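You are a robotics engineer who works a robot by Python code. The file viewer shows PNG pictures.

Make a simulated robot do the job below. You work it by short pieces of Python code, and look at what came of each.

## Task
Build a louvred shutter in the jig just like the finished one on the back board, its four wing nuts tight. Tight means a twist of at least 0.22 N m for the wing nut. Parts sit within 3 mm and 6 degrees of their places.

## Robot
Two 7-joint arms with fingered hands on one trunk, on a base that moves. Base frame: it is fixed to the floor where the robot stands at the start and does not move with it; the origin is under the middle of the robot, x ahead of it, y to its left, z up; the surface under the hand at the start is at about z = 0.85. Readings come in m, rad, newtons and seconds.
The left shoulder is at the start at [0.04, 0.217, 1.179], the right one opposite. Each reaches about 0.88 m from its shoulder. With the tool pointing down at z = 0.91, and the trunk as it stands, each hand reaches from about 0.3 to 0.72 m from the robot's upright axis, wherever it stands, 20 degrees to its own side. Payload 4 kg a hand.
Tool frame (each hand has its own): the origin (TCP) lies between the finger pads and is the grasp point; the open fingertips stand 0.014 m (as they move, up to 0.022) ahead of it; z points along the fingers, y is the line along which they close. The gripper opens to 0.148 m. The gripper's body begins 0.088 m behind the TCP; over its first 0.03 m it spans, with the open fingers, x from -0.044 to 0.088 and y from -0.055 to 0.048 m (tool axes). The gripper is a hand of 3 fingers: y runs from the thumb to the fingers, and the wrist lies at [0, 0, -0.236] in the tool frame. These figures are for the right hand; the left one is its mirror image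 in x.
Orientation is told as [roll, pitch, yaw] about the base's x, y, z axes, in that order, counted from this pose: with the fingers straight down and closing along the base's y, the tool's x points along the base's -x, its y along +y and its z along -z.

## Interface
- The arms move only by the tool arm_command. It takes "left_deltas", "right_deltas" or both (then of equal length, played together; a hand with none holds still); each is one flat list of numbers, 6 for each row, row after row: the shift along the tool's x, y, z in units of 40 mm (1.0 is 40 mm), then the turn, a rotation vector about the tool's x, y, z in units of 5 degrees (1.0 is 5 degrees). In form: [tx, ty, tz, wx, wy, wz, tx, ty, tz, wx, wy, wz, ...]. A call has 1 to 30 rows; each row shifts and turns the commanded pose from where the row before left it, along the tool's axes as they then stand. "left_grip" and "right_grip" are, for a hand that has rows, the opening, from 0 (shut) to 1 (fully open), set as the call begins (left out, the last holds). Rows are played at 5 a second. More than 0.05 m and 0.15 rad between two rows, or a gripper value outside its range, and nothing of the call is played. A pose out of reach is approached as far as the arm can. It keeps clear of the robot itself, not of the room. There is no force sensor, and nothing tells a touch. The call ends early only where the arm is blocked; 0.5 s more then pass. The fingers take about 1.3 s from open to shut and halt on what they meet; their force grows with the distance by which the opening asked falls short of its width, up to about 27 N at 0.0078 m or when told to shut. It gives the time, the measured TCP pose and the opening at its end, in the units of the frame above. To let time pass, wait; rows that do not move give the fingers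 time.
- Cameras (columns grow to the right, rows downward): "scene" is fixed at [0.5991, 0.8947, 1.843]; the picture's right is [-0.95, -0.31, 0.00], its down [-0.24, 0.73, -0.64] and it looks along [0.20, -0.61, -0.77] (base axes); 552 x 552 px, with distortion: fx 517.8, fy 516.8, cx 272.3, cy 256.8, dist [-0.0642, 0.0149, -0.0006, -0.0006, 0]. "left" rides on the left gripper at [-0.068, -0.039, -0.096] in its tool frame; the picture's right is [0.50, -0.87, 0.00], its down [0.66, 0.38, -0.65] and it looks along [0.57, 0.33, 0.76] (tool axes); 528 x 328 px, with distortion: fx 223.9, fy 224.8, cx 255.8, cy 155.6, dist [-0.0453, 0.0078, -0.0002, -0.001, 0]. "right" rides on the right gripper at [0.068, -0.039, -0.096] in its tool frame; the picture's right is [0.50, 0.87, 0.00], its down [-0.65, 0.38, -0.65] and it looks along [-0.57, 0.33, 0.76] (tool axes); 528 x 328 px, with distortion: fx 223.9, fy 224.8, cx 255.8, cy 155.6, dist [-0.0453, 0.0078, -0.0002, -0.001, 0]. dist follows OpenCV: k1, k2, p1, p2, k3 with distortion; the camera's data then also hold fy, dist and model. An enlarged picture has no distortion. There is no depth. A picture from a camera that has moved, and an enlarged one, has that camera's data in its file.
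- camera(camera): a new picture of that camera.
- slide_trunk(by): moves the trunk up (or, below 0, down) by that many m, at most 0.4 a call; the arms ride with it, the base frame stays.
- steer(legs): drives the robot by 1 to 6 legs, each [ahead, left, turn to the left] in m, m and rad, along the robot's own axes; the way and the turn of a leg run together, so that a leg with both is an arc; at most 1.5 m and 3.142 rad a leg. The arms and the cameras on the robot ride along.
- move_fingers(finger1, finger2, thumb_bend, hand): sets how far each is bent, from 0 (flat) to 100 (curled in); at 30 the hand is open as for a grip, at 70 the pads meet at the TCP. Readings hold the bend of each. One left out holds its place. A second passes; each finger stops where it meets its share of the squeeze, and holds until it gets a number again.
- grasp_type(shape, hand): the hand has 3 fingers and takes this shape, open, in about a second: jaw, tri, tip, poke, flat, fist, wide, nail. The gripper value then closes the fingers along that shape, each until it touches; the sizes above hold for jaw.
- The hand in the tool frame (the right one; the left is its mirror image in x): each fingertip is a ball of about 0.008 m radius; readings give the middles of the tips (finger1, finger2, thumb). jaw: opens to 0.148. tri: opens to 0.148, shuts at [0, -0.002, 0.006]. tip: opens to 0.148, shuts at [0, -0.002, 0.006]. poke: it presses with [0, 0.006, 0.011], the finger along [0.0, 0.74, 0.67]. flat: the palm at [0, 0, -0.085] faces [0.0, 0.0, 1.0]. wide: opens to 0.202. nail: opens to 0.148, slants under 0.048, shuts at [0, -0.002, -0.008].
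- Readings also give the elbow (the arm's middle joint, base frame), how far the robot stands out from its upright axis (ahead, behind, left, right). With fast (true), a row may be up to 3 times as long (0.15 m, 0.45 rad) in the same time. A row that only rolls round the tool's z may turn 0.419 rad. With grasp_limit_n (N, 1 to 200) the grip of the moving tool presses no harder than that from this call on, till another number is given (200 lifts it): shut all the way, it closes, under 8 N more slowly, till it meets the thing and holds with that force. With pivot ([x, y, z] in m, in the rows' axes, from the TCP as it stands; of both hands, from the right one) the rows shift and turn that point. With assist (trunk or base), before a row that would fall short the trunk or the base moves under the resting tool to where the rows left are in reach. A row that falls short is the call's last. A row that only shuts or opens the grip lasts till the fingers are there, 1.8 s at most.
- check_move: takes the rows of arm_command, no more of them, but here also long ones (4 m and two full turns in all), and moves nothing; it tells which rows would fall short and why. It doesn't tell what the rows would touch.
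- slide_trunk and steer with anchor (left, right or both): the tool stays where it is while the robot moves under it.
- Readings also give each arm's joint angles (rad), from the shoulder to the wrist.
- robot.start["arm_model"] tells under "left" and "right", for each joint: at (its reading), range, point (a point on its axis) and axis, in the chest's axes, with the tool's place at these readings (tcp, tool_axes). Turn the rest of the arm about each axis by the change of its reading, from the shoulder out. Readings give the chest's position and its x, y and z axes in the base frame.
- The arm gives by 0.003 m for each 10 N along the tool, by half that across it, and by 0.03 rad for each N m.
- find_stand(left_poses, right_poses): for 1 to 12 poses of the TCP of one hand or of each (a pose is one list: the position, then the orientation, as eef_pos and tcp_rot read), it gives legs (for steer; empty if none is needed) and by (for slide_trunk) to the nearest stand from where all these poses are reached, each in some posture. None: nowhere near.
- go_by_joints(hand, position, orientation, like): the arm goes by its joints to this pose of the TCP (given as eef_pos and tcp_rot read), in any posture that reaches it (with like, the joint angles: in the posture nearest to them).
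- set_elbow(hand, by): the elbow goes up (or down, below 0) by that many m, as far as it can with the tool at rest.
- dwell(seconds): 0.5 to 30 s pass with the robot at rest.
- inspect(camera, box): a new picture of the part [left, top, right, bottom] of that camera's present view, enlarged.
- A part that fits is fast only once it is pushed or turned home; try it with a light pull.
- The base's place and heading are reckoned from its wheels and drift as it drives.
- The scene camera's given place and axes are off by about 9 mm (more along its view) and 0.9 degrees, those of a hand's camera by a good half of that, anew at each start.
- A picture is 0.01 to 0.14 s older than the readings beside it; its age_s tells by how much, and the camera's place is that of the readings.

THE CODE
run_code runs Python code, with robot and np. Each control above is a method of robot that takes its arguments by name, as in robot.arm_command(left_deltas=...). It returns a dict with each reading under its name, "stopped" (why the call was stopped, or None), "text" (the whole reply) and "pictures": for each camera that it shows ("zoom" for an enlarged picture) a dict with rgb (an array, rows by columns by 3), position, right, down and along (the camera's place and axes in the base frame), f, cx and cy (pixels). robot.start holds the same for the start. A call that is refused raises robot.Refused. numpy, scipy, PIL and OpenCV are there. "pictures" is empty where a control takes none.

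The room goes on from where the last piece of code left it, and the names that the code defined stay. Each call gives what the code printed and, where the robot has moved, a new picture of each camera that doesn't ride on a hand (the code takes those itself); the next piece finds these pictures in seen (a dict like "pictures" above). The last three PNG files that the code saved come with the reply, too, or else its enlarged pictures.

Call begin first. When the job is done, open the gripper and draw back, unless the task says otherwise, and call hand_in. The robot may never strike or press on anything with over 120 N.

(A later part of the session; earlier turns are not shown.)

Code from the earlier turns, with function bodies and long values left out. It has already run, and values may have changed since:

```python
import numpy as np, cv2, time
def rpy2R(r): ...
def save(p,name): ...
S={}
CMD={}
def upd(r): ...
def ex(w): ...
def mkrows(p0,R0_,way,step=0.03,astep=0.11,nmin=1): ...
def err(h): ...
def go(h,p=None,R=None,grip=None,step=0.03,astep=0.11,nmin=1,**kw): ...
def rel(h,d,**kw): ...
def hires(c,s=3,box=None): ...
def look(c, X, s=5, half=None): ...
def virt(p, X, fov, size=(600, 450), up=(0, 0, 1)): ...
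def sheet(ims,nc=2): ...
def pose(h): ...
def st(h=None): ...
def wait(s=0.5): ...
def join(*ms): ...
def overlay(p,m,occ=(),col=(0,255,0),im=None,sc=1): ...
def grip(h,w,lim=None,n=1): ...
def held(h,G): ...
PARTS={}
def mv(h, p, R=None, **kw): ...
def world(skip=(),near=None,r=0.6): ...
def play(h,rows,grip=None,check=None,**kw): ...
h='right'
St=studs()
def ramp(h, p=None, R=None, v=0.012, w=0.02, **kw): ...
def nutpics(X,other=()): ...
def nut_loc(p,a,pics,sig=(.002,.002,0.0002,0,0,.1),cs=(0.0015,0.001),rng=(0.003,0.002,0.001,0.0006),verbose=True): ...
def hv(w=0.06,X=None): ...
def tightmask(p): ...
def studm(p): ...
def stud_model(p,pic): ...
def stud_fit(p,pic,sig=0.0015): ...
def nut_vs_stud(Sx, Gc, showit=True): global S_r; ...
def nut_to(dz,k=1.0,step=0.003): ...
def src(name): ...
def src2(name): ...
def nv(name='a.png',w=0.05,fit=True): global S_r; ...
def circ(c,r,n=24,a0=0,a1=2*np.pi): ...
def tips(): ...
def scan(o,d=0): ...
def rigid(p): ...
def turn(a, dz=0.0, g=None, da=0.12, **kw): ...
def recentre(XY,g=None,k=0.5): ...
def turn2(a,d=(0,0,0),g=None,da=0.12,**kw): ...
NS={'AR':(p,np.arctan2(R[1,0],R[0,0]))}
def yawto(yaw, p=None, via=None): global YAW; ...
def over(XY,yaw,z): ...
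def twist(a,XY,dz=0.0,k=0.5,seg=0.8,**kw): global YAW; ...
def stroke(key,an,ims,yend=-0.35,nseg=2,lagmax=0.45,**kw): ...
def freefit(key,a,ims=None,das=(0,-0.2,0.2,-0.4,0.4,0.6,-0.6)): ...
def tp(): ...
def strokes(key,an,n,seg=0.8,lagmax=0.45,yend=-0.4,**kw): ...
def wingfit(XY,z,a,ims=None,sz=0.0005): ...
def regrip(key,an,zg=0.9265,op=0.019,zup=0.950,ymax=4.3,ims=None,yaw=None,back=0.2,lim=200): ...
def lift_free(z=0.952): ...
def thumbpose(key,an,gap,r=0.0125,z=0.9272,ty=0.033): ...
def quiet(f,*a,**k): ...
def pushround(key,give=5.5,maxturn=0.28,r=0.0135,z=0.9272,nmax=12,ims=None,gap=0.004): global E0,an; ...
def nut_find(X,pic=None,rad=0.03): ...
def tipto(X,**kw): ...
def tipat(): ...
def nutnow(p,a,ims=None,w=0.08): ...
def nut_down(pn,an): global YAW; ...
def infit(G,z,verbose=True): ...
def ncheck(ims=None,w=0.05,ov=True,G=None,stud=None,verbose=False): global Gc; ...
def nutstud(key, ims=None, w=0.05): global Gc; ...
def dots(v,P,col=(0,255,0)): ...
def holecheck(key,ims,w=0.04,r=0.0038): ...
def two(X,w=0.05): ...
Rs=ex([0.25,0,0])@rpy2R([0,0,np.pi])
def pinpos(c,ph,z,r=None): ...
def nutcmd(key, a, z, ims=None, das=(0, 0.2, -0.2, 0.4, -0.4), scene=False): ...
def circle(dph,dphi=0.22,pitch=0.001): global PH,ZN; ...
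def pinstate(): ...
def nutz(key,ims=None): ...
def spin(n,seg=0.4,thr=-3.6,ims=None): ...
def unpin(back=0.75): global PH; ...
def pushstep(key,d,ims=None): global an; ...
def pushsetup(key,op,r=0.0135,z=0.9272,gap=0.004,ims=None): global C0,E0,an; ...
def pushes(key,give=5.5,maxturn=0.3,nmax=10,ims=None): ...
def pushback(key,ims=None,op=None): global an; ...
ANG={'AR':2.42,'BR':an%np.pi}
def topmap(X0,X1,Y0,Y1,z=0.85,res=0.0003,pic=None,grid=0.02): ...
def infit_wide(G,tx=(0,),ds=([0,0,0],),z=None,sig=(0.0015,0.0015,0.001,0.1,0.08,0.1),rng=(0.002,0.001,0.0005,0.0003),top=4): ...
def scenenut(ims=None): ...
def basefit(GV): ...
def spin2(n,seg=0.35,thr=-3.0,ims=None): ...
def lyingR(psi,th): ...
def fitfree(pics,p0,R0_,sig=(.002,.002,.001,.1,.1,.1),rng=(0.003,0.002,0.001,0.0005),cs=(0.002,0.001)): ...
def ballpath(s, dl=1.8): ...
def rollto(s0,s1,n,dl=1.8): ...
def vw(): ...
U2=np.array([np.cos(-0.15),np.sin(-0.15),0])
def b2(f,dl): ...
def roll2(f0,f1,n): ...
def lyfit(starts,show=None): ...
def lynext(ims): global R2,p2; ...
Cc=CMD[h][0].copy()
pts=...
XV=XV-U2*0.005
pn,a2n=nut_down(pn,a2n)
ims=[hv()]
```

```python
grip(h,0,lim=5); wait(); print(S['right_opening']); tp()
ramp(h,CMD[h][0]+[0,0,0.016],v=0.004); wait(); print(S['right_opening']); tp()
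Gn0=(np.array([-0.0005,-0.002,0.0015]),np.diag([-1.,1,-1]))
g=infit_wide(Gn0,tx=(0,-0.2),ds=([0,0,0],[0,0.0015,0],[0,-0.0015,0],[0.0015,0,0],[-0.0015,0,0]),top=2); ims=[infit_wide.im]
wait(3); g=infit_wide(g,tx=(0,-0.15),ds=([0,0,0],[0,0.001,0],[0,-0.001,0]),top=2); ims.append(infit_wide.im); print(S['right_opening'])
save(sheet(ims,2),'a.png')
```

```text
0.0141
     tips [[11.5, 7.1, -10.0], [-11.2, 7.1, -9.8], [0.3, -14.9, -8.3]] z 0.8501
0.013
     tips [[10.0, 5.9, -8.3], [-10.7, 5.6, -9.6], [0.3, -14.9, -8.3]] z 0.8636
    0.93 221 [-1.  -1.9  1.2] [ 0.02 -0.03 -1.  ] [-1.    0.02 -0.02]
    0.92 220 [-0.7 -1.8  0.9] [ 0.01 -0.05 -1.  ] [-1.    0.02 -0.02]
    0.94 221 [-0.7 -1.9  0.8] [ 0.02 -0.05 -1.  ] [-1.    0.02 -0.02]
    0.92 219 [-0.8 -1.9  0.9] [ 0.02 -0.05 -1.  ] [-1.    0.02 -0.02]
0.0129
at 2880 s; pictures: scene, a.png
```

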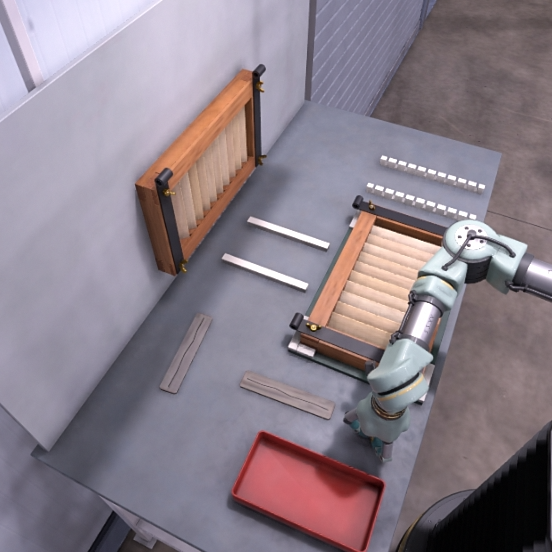

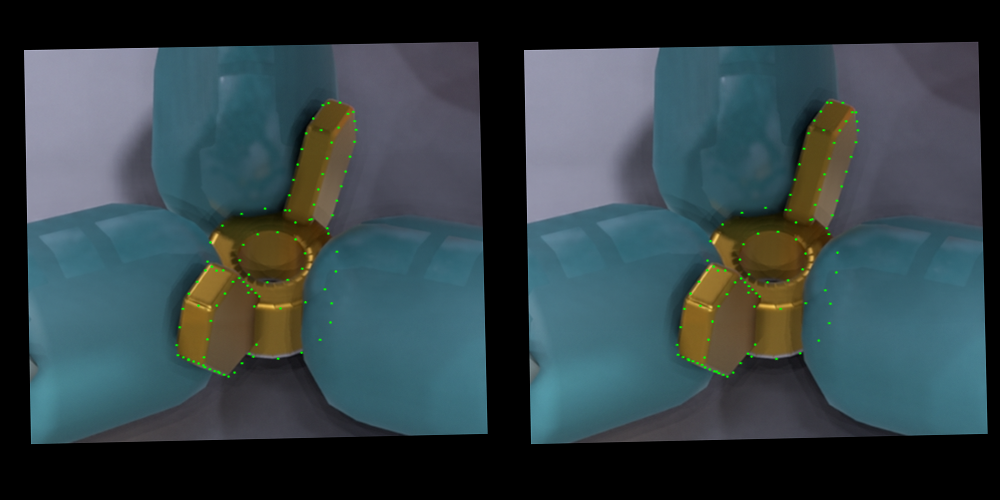

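```python
Gc=g; key='AL'; ramp(h,CMD[h][0]+[0,0,0.1],v=0.012)
YAW=2.0; Rg=rpy2R([0,0,YAW]); ax=Rg@Gc[1][:,2]; Rg=ex(np.cross(ax,[0,0,1.0])*0.8)@Rg
ramp(h,St[key]+[0,0,0.045]-Rg@Gc[0],Rg,v=0.015,w=0.04); ramp(h,CMD[h][0]+St[key]+[0,0,0.014]-held(h,Gc)[0],v=0.006); wait(); st(h)
ims=[]; sh=nutstud(key,ims); D1=held(h,Gc)[0]-sh; save(sheet(ims,2),'a.png')
```

```text
right [-0.1109  0.1963  0.9347] [-0.036  0.01   2.001] open 0.0131 err [ 0.3 -0.1 -0.6] [2. 3. 1.] q [ 1.67  0.86 -1.75  2.17 -2.14  1.72  0.47] elb [-0.19 -0.08  1.21]
    (426, [(254, 212), (242, 214)]) [-0.4 -1.8  1.1] [ 1. 10.]
    (424, [(256, 211), (245, 213)]) [-0.4 -1.8  1.1] [ 2. 11.]
    (424, [(254, 211), (243, 213)]) [-0.4 -1.8  1.2] [ 3. 10.]
    (376, [(261, 164), (248, 212)]) [-0.8 -1.7  1.6] [ 16. -15.]
stud [-108.8  198.5  918.9] (18, 16) nut-stud [-0.6 -1.1 14.8] axis [ 1. 10.]
at 2889 s; pictures: scene, a.png
```

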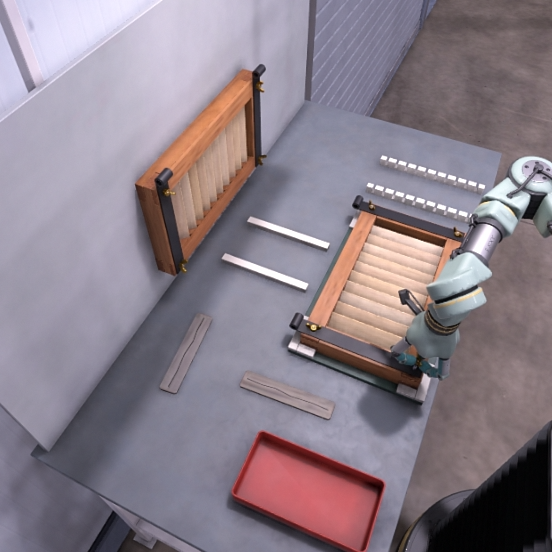

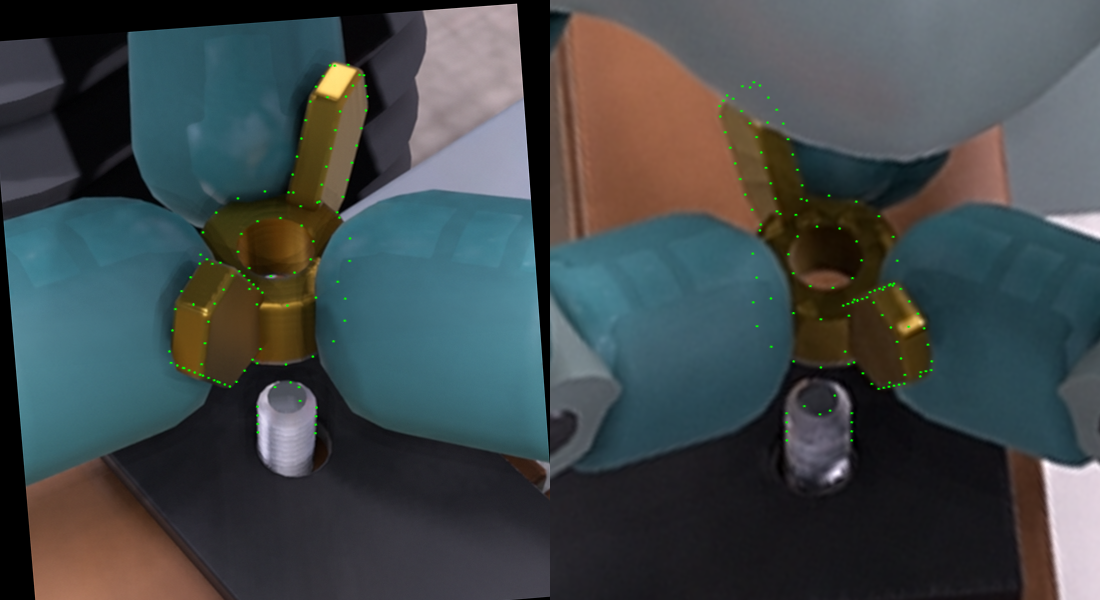

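```python
rel(h,[-D1[0],-D1[1],-0.005],step=0.002); rel(h,[0,0,-0.0085],step=0.002); wait()
X=St[key].copy(); ims=two(X); scenenut()
for d in (0.002,0.002,0.002):
    rel(h,[0,0,-d],step=0.001); wait(); ims+=two(X); scenenut()
save(sheet(ims[0::2]+ims[1::2],4),'a.png')
```

```text
scene: nut-stud [0.6 0.  1.7] [ 6. 23.] (254, 195) err [ 0.2 -0.7 -0.1] 0.0131
scene: nut-stud [ 0.7  0.6 -0.2] [ 3. 25.] (251, 195) err [ 0.6 -0.9  0. ] 0.0131
scene: nut-stud [ 0.4  0.1 -3.7] [ 3. 17.] (244, 184) err [ 0.9  1.  -1.6] 0.0131
scene: nut-stud [ 0.3 -0.1 -4.5] [ 8. 19.] (234, 183) err [ 1.   0.4 -0.4] 0.0119
at 2896 s; pictures: scene, a.png
```

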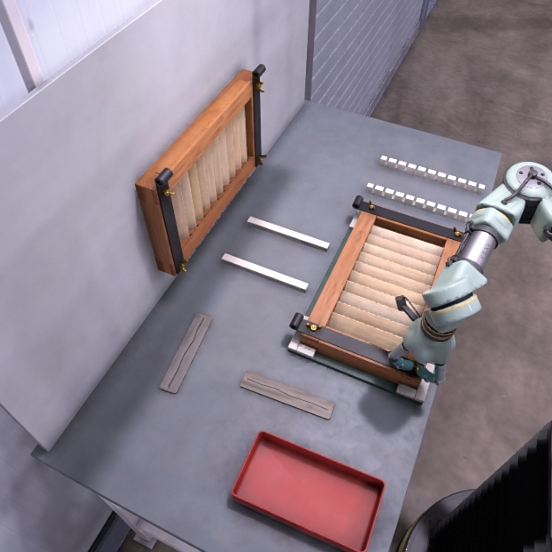

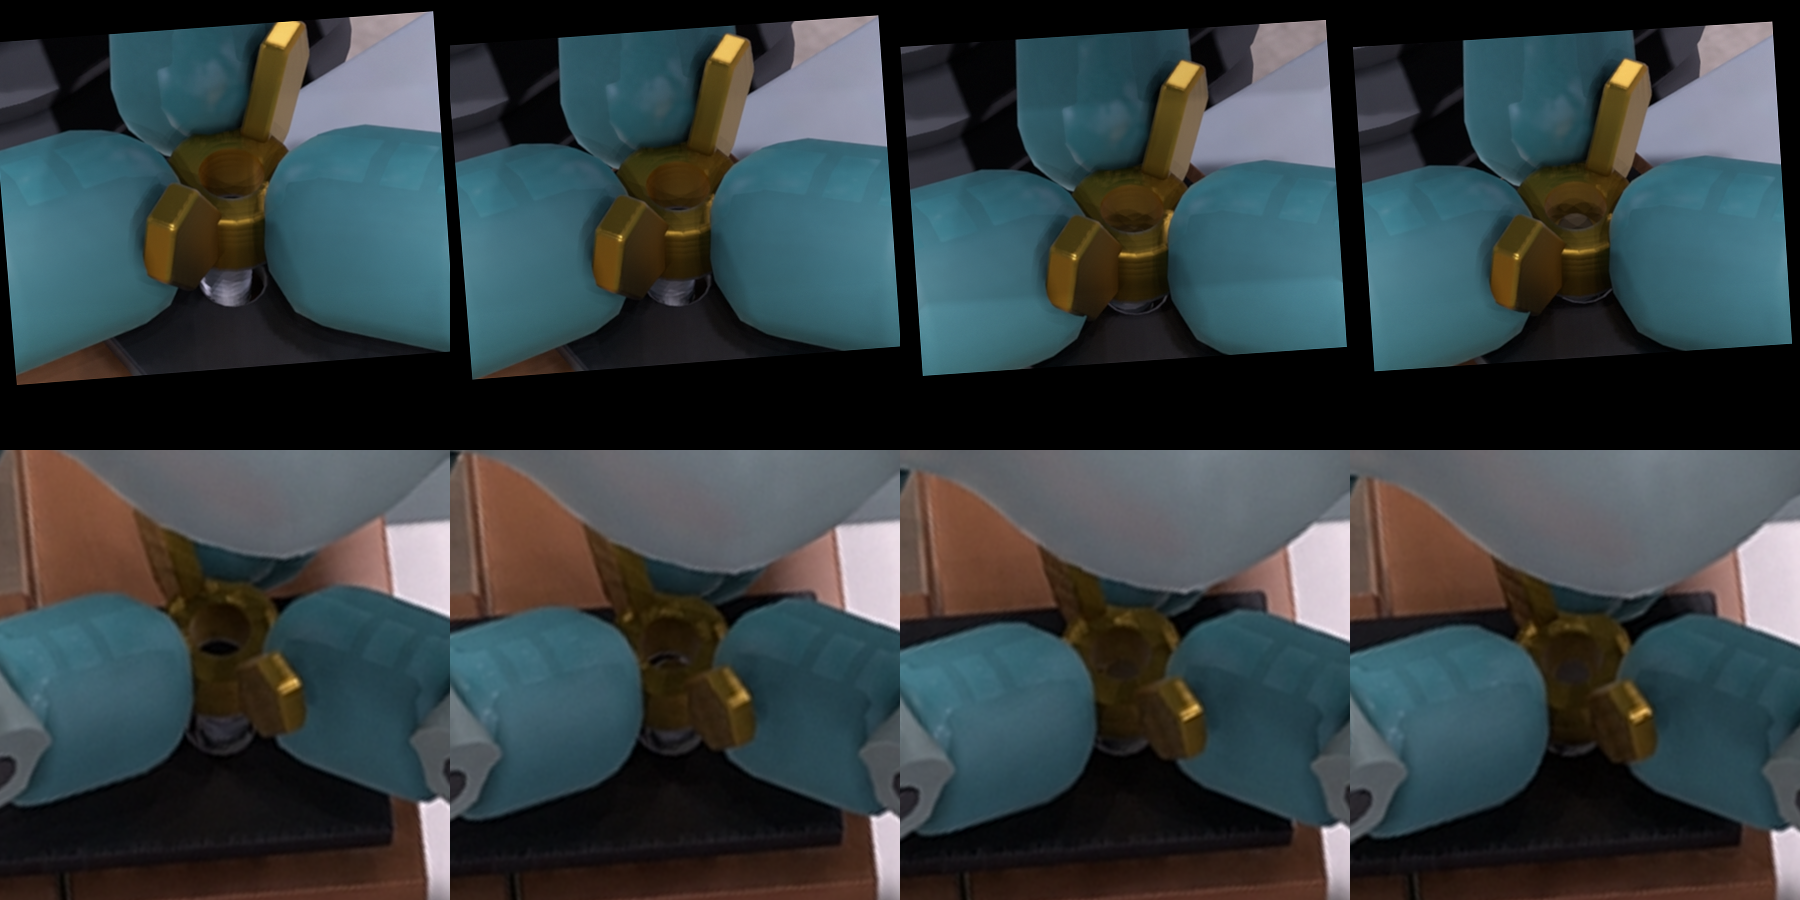

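```python
turn2(1.2,[0,0,-0.0004],g=Gc[0]); YAW-=1.2; wait(); ims=two(X)
rel(h,[0,0,0.0007]); grip(h,0.018,lim=5); grip(h,0.032,lim=10); wait(); ims+=two(X)
an=YAW+0.05; rel(h,[0,0,0.035],step=0.006); go(h,[-0.11,0.2,0.99],rpy2R([0,0,YAW]))
upd(robot.grasp_type(shape='poke',hand=h)); yawto(np.pi); gt=np.array([0.0003,0.0003,0.0055])
PH=an+np.pi/2; ZN=0.9150
go(h,pinpos(St[key],PH,0.96)-Rs@gt,Rs); go(h,pinpos(St[key],PH,0.946)-Rs@gt-err(h)[0]/1e3,step=0.006); wait(); st(h); tp()
c,an=nutcmd(key,an,ZN,ims,scene=True); print(c,an,nutcmd.q,nutcmd.m,err(h))
save(sheet(ims[0::2]+ims[1::2],3),'a.png')
```

```text
right [-0.1211  0.2074  0.9516] [-0.253 -0.    -3.139] open 0.0 err [ 1.3 -0.3  0.4] [3. 0. 2.] q [ 1.64  0.99 -1.68  2.18 -1.94  1.5  -0.71] elb [-0.22 -0.11  1.2 ]
     tips [[15.7, 10.0, -33.1], [-16.0, 9.4, -31.6], [-0.8, 0.3, 6.0]] z 0.9516
[-0.1103  0.1979  0.9146] 0.8558899039275523 0.9601769911504425 217 (array([ 1.2715, -0.273 ,  0.3935]), array([3.    , 0.0032, 2.1484]))
at 2914 s; pictures: scene, a.png
```

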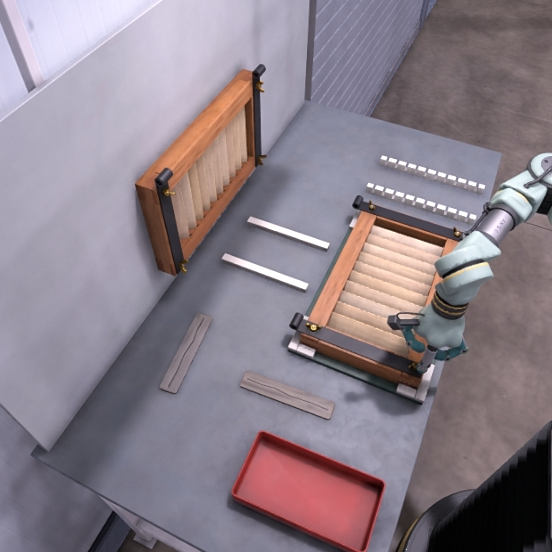

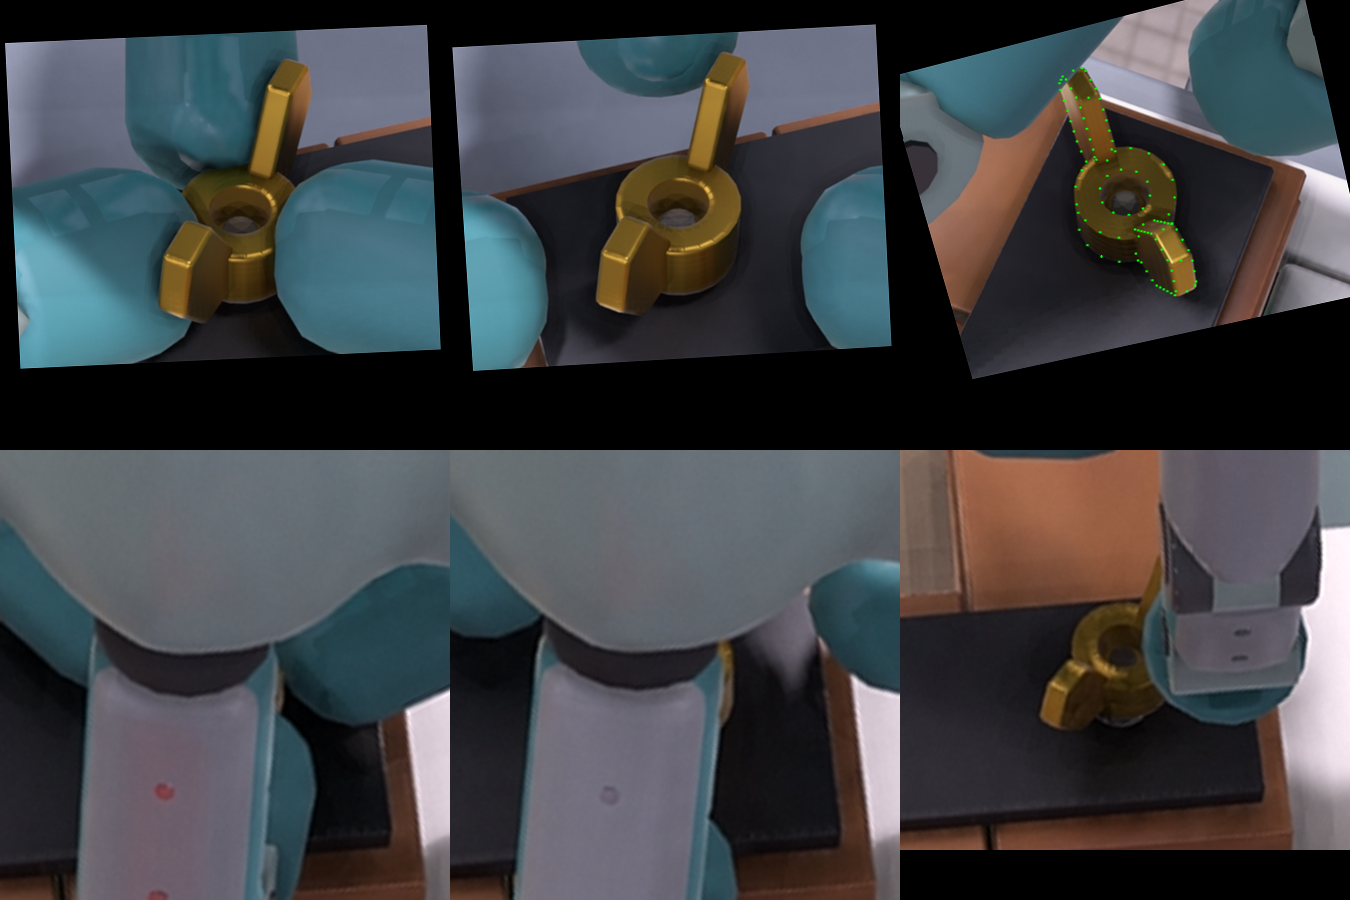

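```python
C=np.array([-0.1100,0.1977]); DZ=-0.0005; RC=0.0152; PH=an+np.pi/2
go(h,pinpos(C,PH,0.946)-Rs@gt,step=0.006); go(h,pinpos(C,PH,ZN+0.0128+DZ)-Rs@gt,step=0.004); wait(); E0=(np.array([0.8,-0.2,-0.4]),err(h)[1]); pinstate()
X=np.r_[St[key][:2],0.921]; ims=[]
circle(PH+np.pi); wait(); pinstate(); ims+=two(X)
for i in range(2):
    circle(2*np.pi); wait(); pinstate(); ims+=two(X)
save(sheet(ims[0::2]+ims[1::2],3),'a.png'); print(ZN)
```

```text
PH 2.43 give along 1.3 radial -0.1 up -0.2 thumb [-0.8  0.3  6. ]
   PH -3.14 give along -1.8 radial -0.9 up 1.1 thumb [-0.1 -1.7  6.2]
   PH -9.42 give along -0.9 radial -1.9 up 1.9 thumb [ 0.1 -1.2  5.6]
   PH -15.71 give along 0.9 radial -0.0 up 0.8 thumb [ 0.1 -1.2  5.6]
0.9121137808910476
at 2936 s; pictures: scene, a.png
```

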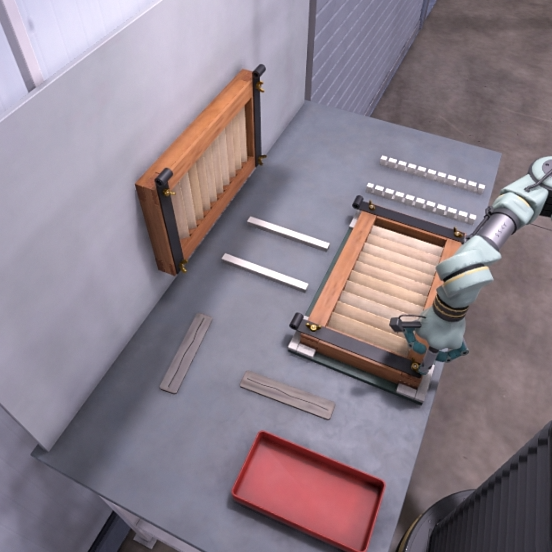

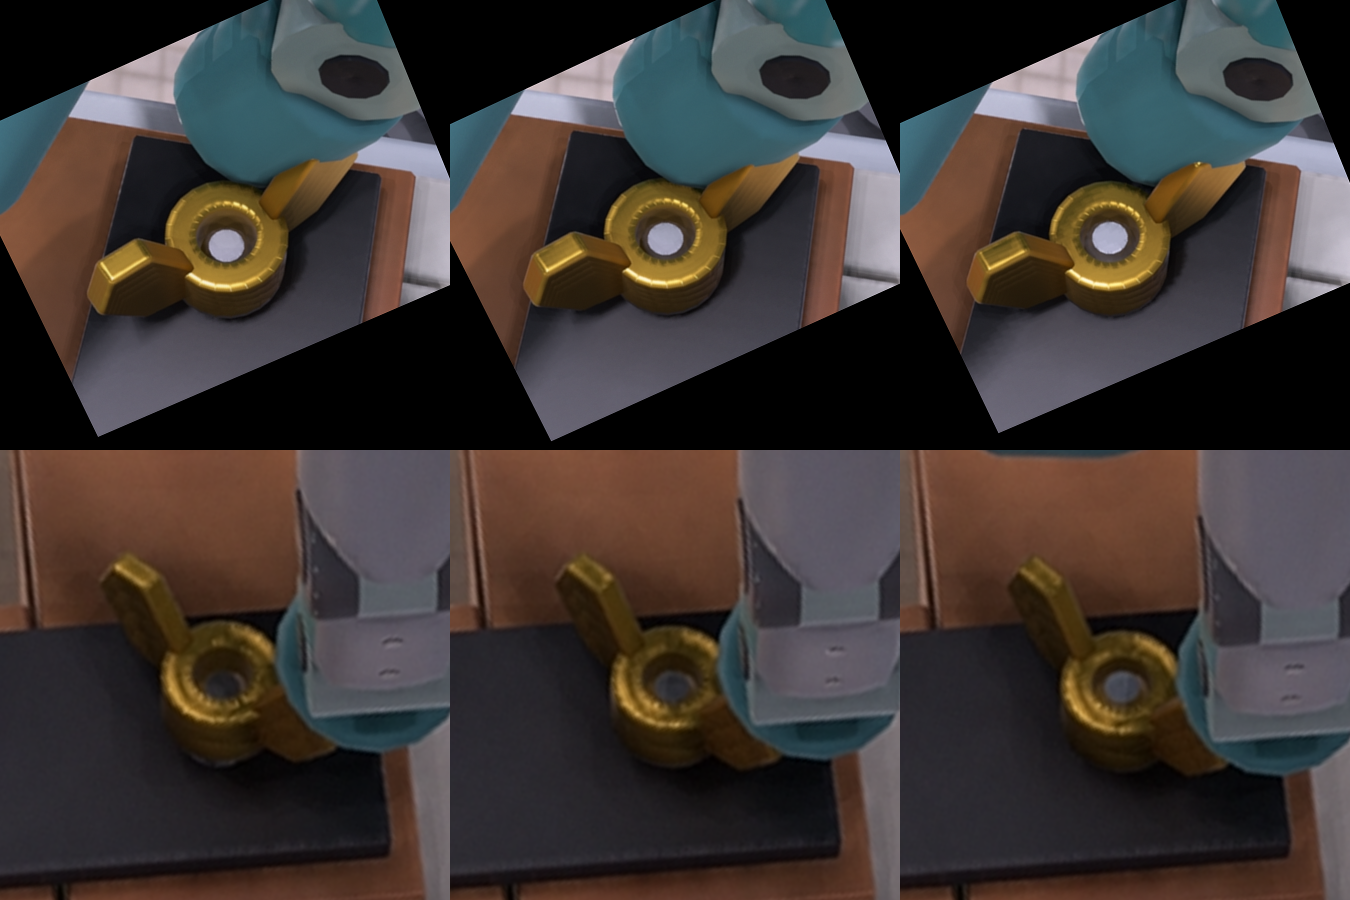

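```python
GV=[]; t=spin(9,seg=np.pi/4,thr=-4.2); BF=basefit(GV); print(t,BF)
ims=[]
if not t: t=spin2(26,ims=ims)
print(t,ZN); save(sheet(ims[-12:],6),'a.png')
```

```text
PH -16.49 give along -0.3 radial -0.4 up 0.8 thumb [ 0.2 -1.3  6.9]
   PH -17.28 give along -0.9 radial 0.5 up 0.6 thumb [ 0.  -0.7  6.3]
   PH -18.06 give along 0.8 radial 2.0 up 0.3 thumb [-0.1 -0.1  5.2]
   PH -18.85 give along -2.1 radial 0.4 up 0.1 thumb [-0.1 -0.1  5.2]
   PH -19.63 give along -1.5 radial 0.5 up 0.5 thumb [0.1 1.6 5.7]
   PH -20.42 give along -2.9 radial 0.9 up 1.1 thumb [-0.1  2.4  4.7]
   PH -21.21 give along -2.2 radial 0.1 up 2.3 thumb [-0.7  0.5  6.1]
   PH -21.99 give along -1.3 radial -1.1 up 2.8 thumb [ 0.  -0.9  6.2]
   PH -22.78 give along -0.5 radial -0.5 up 0.4 thumb [-0.2 -1.4  6.2]
False [-1.322   0.1041  1.2578]
PH -23.13 net give 0.9 thumb [ 0.2 -0.3  5.6]
PH -23.48 net give -0.4 thumb [ 0.2 -0.3  5.6]
PH -23.83 net give -0.4 thumb [ 0.2 -1.1  5.9]
PH -24.18 net give -0.5 thumb [-0.2  0.   5.4]
PH -24.53 net give 0.1 thumb [-0.2  0.   5.4]
PH -24.88 net give -0.4 thumb [-0.2  0.   5.4]
PH -25.23 net give -1.1 thumb [ 0.3 -0.1  5.9]
PH -25.58 net give -0.1 thumb [0.3 1.7 5.8]
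PH -25.93 net give -0.3 thumb [0.1 1.1 5.7]
PH -26.28 net give 0.9 thumb [0.1 1.  5.8]
PH -26.63 net give -0.8 thumb [-0.1  1.2  6.2]
PH -26.98 net give -1.0 thumb [0.2 0.8 6.1]
PH -27.33 net give -1.5 thumb [-0.9  0.5  6.2]
PH -27.68 net give -0.5 thumb [-0.1  1.3  5.5]
PH -28.03 net give -0.9 thumb [-0.3 -0.5  6.2]
PH -28.38 net give -0.1 thumb [-0.3 -1.1  6.2]
PH -28.73 net give -2.2 thumb [-0.2 -0.6  6.2]
PH -29.08 net give -1.0 thumb [-0.4 -0.6  5.7]
PH -29.43 net give -1.6 thumb [0.8 0.  5.4]
PH -29.78 net give -2.1 thumb [0.8 0.  5.4]
PH -30.13 net give -2.4 thumb [0.1 0.2 5.9]
PH -30.48 net give -3.0 thumb [-0.4 -1.   7.3]
PH -30.83 net give -5.1 thumb [ 0.3 -1.3  7.1]
True 0.9097075835991574
at 2987 s; pictures: scene, a.png
```

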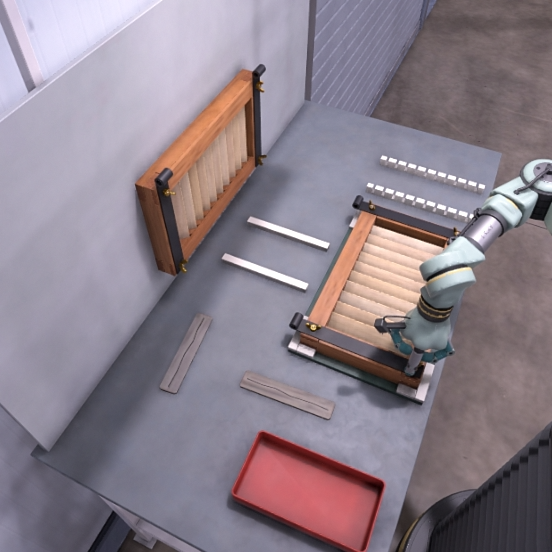

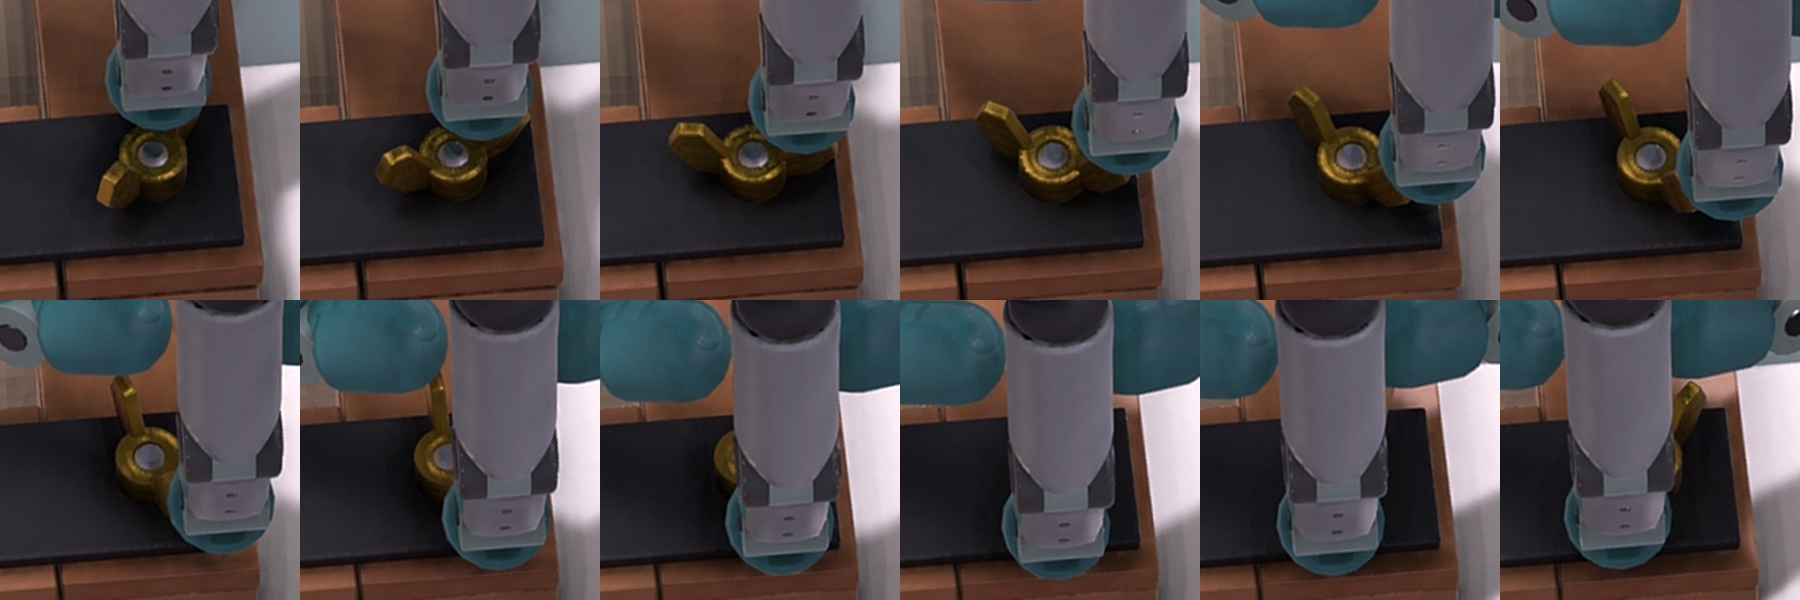

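```python
a_est=PH+0.1; unpin()
rel(h,[0,0,0.02]); go(h,None,rpy2R([0,0,np.pi])); YAW=np.pi
upd(robot.grasp_type(shape='jaw',hand=h)); grip(h,0.05,lim=200)
mv(h,np.r_[St[key][:2],0.965]); wait()
NS[key]=(np.r_[St[key][:2],0.9097],a_est); ims=[]; p,an=freefit(key,a_est%np.pi,ims)
if -0.3<an<1.6:
    pushsetup(key,0.05,ims=ims); st(h)
save(sheet(ims,3),'a.png')
```

```text
PH -30.08 give along 0.2 radial 0.6 up 1.6 thumb [0.1 0.7 5.8]
free nut 0.92 0.39 [-0.1099  0.1979  0.9086] ang 0.763
offset [-0.3  0.4 -1.5] ang 0.7712480329784017 0.9354838709677419
offset [ 0.7 -0.6 -0.8] ang 0.767389914346678 0.9598214285714286
     tips [[29.0, 15.6, 6.6], [-28.4, 15.7, 6.3], [0.1, -32.9, 6.8]] z 0.9266
right [-0.1332  0.2042  0.9266] [ 0.    -0.001  0.775] open 0.049 err [0.3 1.3 0.9] [ 1. -1.  3.] q [ 1.4   0.85 -1.44  2.21 -2.33  2.    1.61] elb [-0.19 -0.07  1.15]
at 3006 s; pictures: scene, a.png
```

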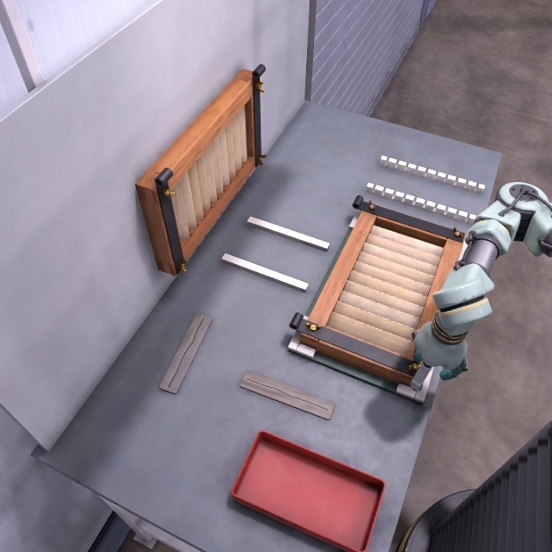

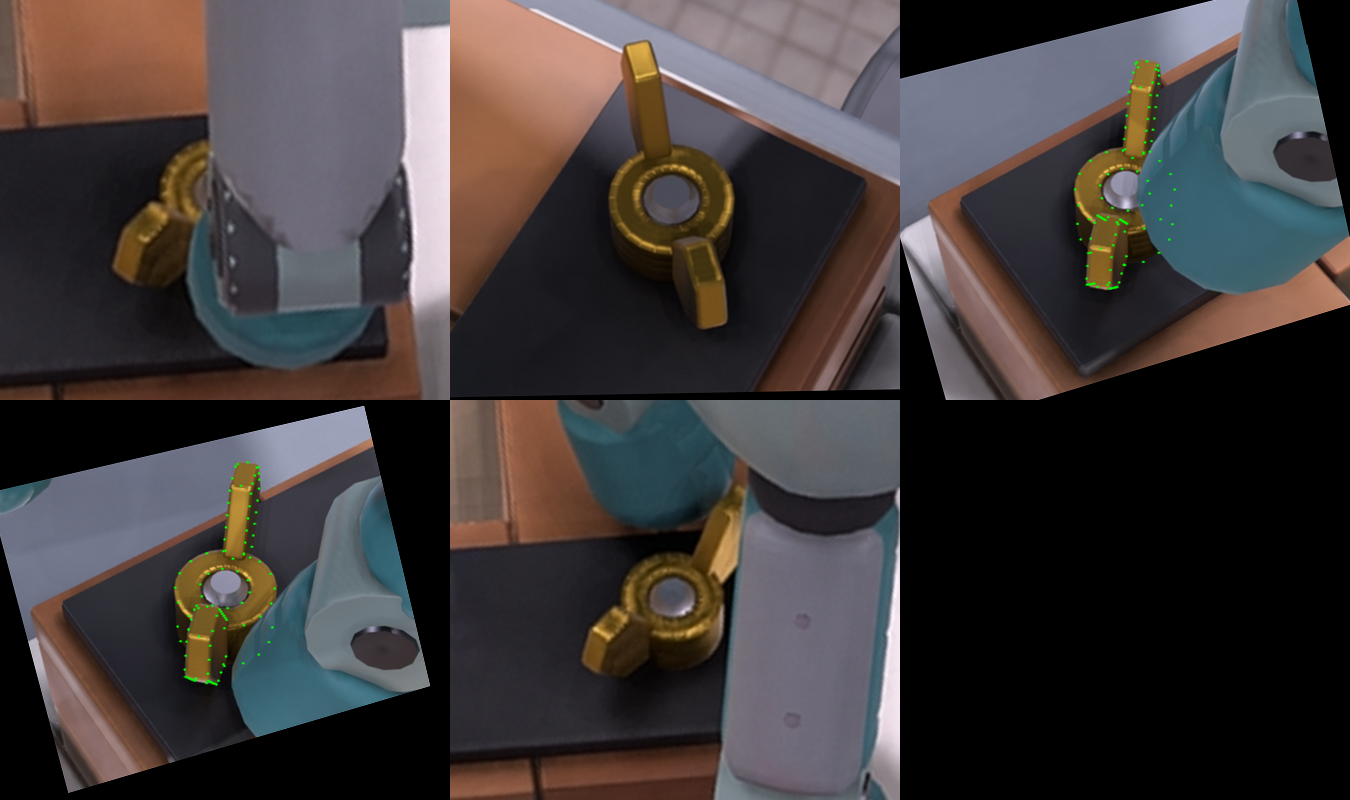

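```python
ims=[]; pushes(key,ims=ims); save(sheet(ims[-8:],4),'a.png')
```

```text
ang 0.766 q 0.97 thumb [  0.1 -32.9   6.8] give: read [ 0.3 -0.8  0.4] camera [-0.2 -0.5  0.4] turn [0. 0. 0.]
ang 0.766 q 0.95 thumb [  0.1 -33.4   5.4] give: read [-0.3 -0.1  0.2] camera [-0.1 -0.7  0.2] turn [0. 0. 0.]
ang 0.766 q 0.96 thumb [  0.1 -33.4   5.4] give: read [ 0.  -1.1  1.4] camera [-1.5 -1.5  1.3] turn [-3.  1.  1.]
ang 0.759 q 0.97 thumb [  0.1 -33.4   5.4] give: read [-0.7 -2.4 -0. ] camera [-1.2 -3.1 -0. ] turn [ 2. -1.  6.]
ang 0.751 q 0.96 thumb [  0.1 -33.4   5.4] give: read [-0.5 -4.   0.4] camera [-1.1 -4.8  0.4] turn [ 2. -3.  6.]
ang 0.742 q 0.96 thumb [  0.1 -33.4   5.4] give: read [-0.4 -5.8  0.5] camera [-1.2 -6.7  0.5] turn [ 2. -3.  8.]
turned 0.025
at 3013 s; pictures: scene, a.png
```

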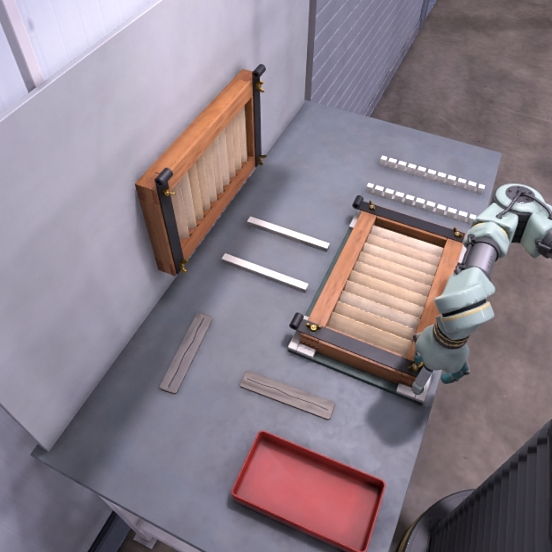

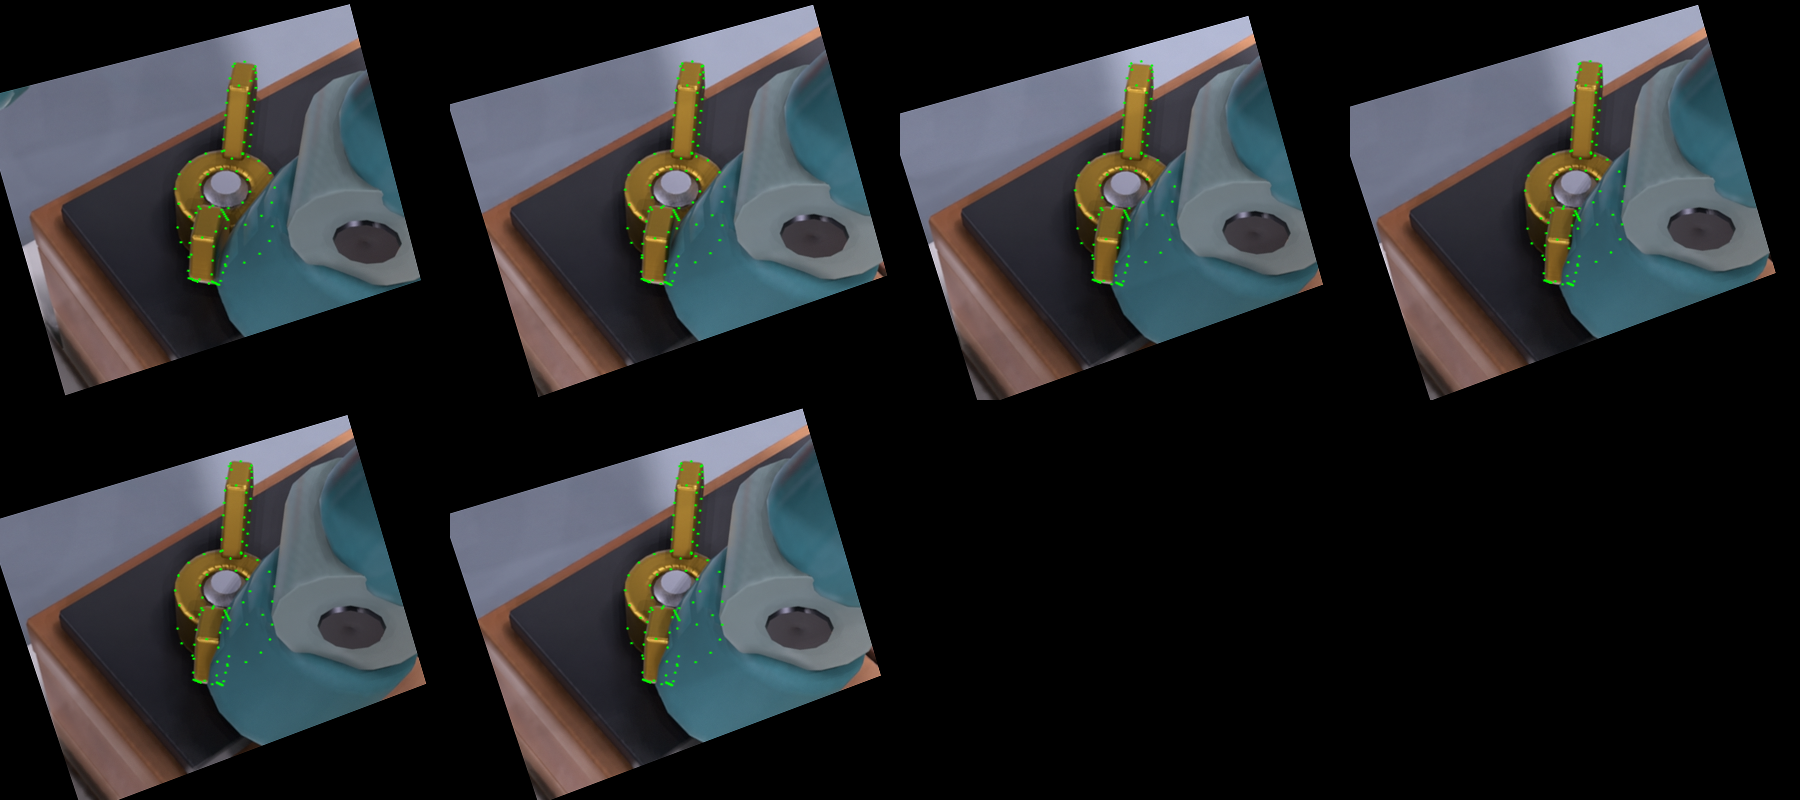

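```python
ims=[]; pushback(key,ims); rel(h,[0,0,0.07],step=0.012); ANG['AL']=an%np.pi; print(ANG)
grip(h,0.08); yawto(1.0,[-0.12,-0.05,1.12]); go(h,[-0.17,-0.3,1.15])
z=look('scene',[[-0.16,-0.25,0.85],[0.17,-0.25,0.93],[-0.16,0.25,0.85],[0.17,0.25,0.85],[-0.16,-0.25,0.93]],4,6)
save(z['rgb'],'a.png'); save(overlay(z,join(*world())),'b.png')
zm=hires('scene',4,[125,55,280,285]); save(zm['rgb'],'c.png')
print({k:(np.round(v[1],4) if len(v)>1 and np.shape(v[1])==(3,) else None) for k,v in PARTS.items()})
```

```text
unloaded [-0.3 -1.8 -0.2]
ang 0.7521068532600799 0.9653679653679653 [-1.6 -1.2 -0.2]
{'AR': 2.42, 'BR': np.float64(2.2588931065728275), 'BL': np.float64(0.22288319925215982), 'AL': np.float64(0.7521068532600799)}
{'jig': array([0., 0., 0.]), 'stA': array([-0.1105, -0.0001,  0.8622]), 'stB': array([0.1105, 0.0003, 0.8622]), 's0': array([0.0003, 0.1577, 0.8676]), 's1': array([0.0003, 0.1259, 0.8685]), 'board': array([0., 0., 0.]), 's2': array([0.0003, 0.0936, 0.8684]), 's3': array([0.0003, 0.0622, 0.8683]), 's4': array([0.0003, 0.0305, 0.8678]), 's5': array([ 0.0003, -0.0019,  0.8677]), 's6': array([ 0.0003, -0.0344,  0.8678]), 's7': array([ 0.0003, -0.0656,  0.8677]), 's8': array([ 0.0003, -0.0975,  0.8676]), 'railL': array([-0.0007,  0.1982,  0.8618]), 's9': array([ 0.0002, -0.13  ,  0.8676]), 'railR': array([ 0.0001, -0.1993,  0.8618]), 'capB': array([ 0.1111, -0.0009,  0.8982]), 'capA': array([-0.1109, -0.0002,  0.8985]), 'rack': array([0., 0., 0.]), 'hingeL': array([0.001 , 0.198 , 0.9054]), 'hingeR': array([ 0.0003, -0.1987,  0.9056])}
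at 3025 s; pictures: scene, a.png, b.png, c.png
```

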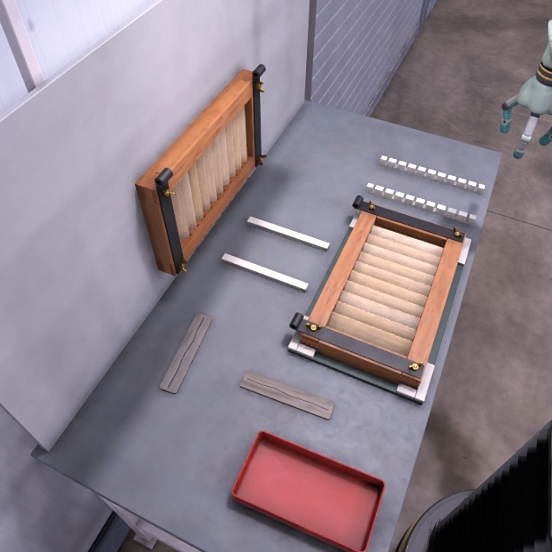

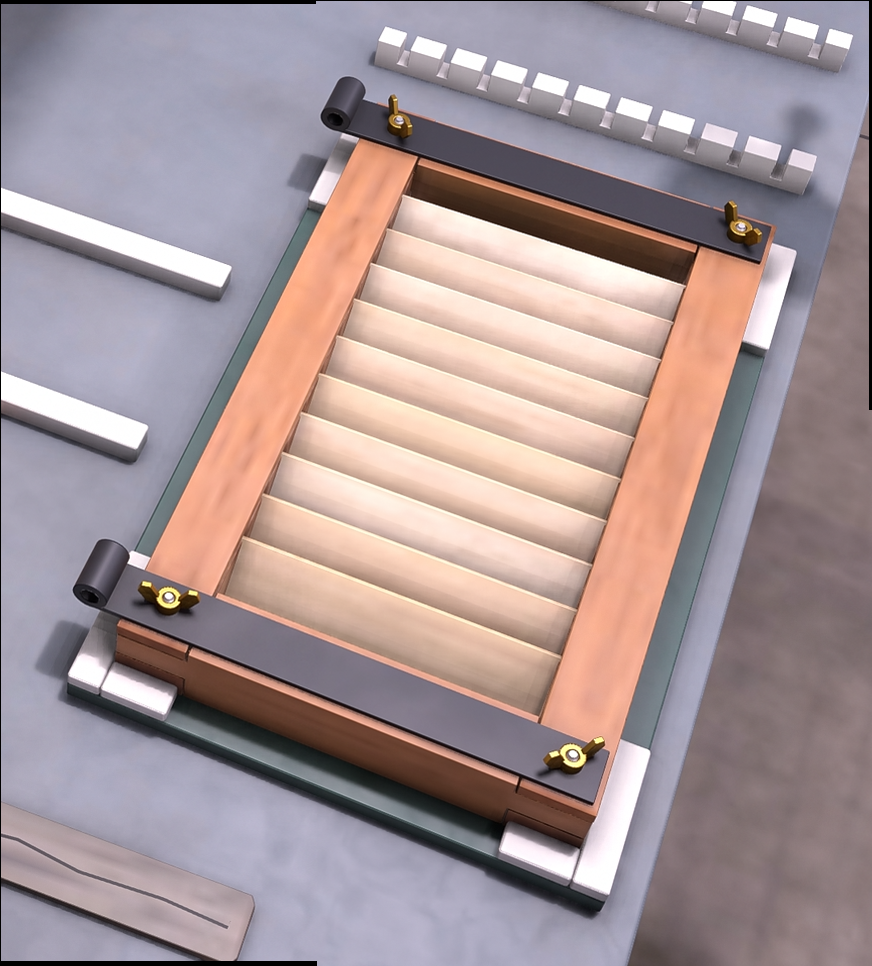

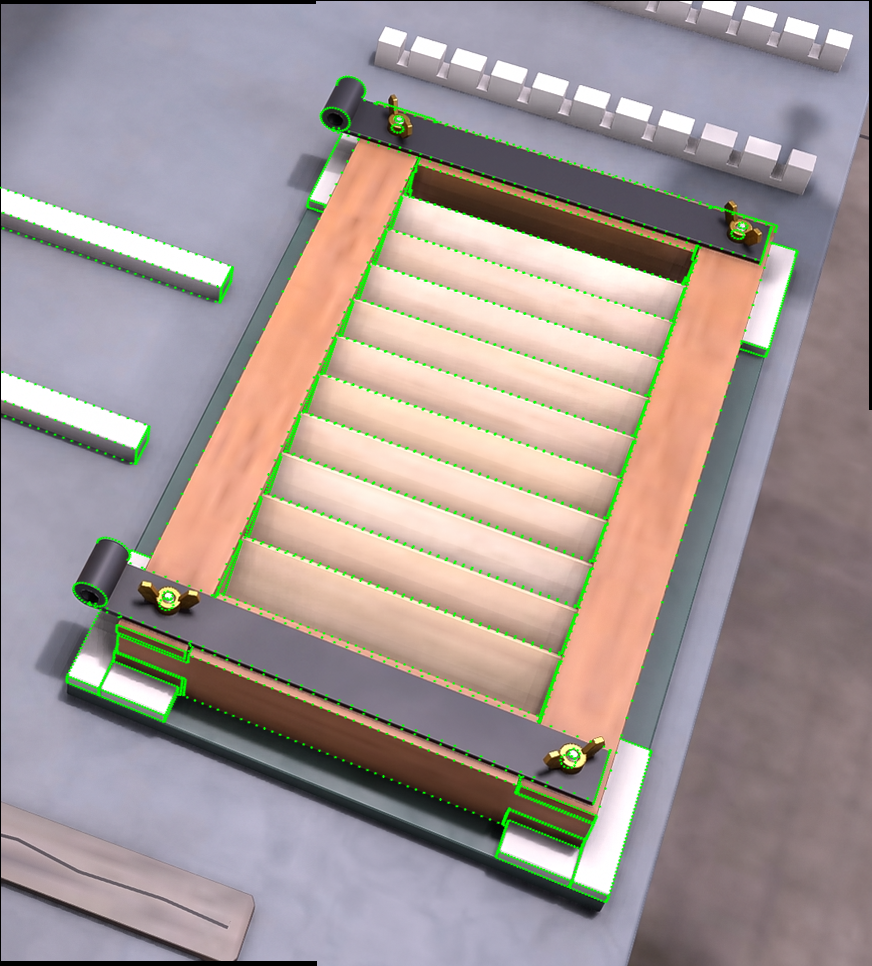

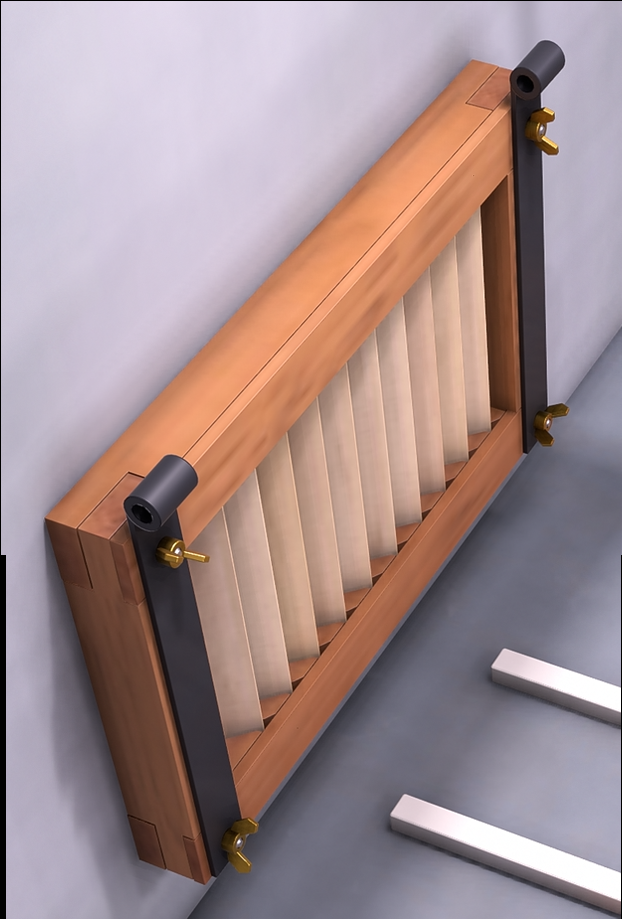

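```python
wait(5); ims=[]
for k in ['AR','BR','BL','AL']:
    X=np.r_[St[k][:2],0.9095]; zs=look('scene',X+[0,0,0.006],6,22); best=None
    for da in (0,0.15,-0.15):
        p,R=nut_loc(X,ANG[k]+da,[tightmask(dict(zs))],sig=(0.0004,0.0004,0.0006,0,0,0.15),rng=(0.0015,0.001,0.0005),verbose=False)
        if best is None or nut_loc.q[0]>best[0]: best=(nut_loc.q[0],p,R)
    q,p,R=best; a=np.arctan2(R[1,0],R[0,0]); print(k,q,p,'turned since tightening %.3f'%((a-ANG[k]+np.pi/2)%np.pi-np.pi/2))
    ims.append(virt(zs,X+[0,0,0.006],0.06,(450,400))['rgb'])
save(sheet(ims,4),'a.png')
s0=robot.start['pictures']['scene']['rgb']; s1=robot.camera(camera='scene')['pictures']['scene']['rgb']
save(sheet([s0,s1,((s0.astype(int)+s1)//2).astype(np.uint8)],3),'b.png'); st()
```

```text
AR 0.86 [-0.1098 -0.1978  0.9089] turned since tightening 0.002
BR 0.89 [ 0.1102 -0.1978  0.9094] turned since tightening 0.005
BL 0.84 [0.1099 0.1984 0.909 ] turned since tightening -0.012
AL 0.86 [-0.1101  0.1985  0.9088] turned since tightening 0.001
left [-0.326   0.7786  1.1506] [0.002 0.005 1.02 ] open 0.08 err [ 1.9 -1.6  0.8] [2. 3. 1.] q [ 2.28  1.4  -1.55  2.21 -2.24  2.8  -0.96] elb [-0.51  0.94  1.24]
right [-0.1682 -0.3025  1.1516] [-0.004 -0.002  0.998] open 0.0799 err [ 1.8 -2.5  1.6] [-0. -4. -2.] q [ 2.94  1.39 -2.48  1.09 -2.86  2.8  -0.97] elb [-0.4  -0.2   1.26]
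at 3030 s; pictures: scene, a.png, b.png
```

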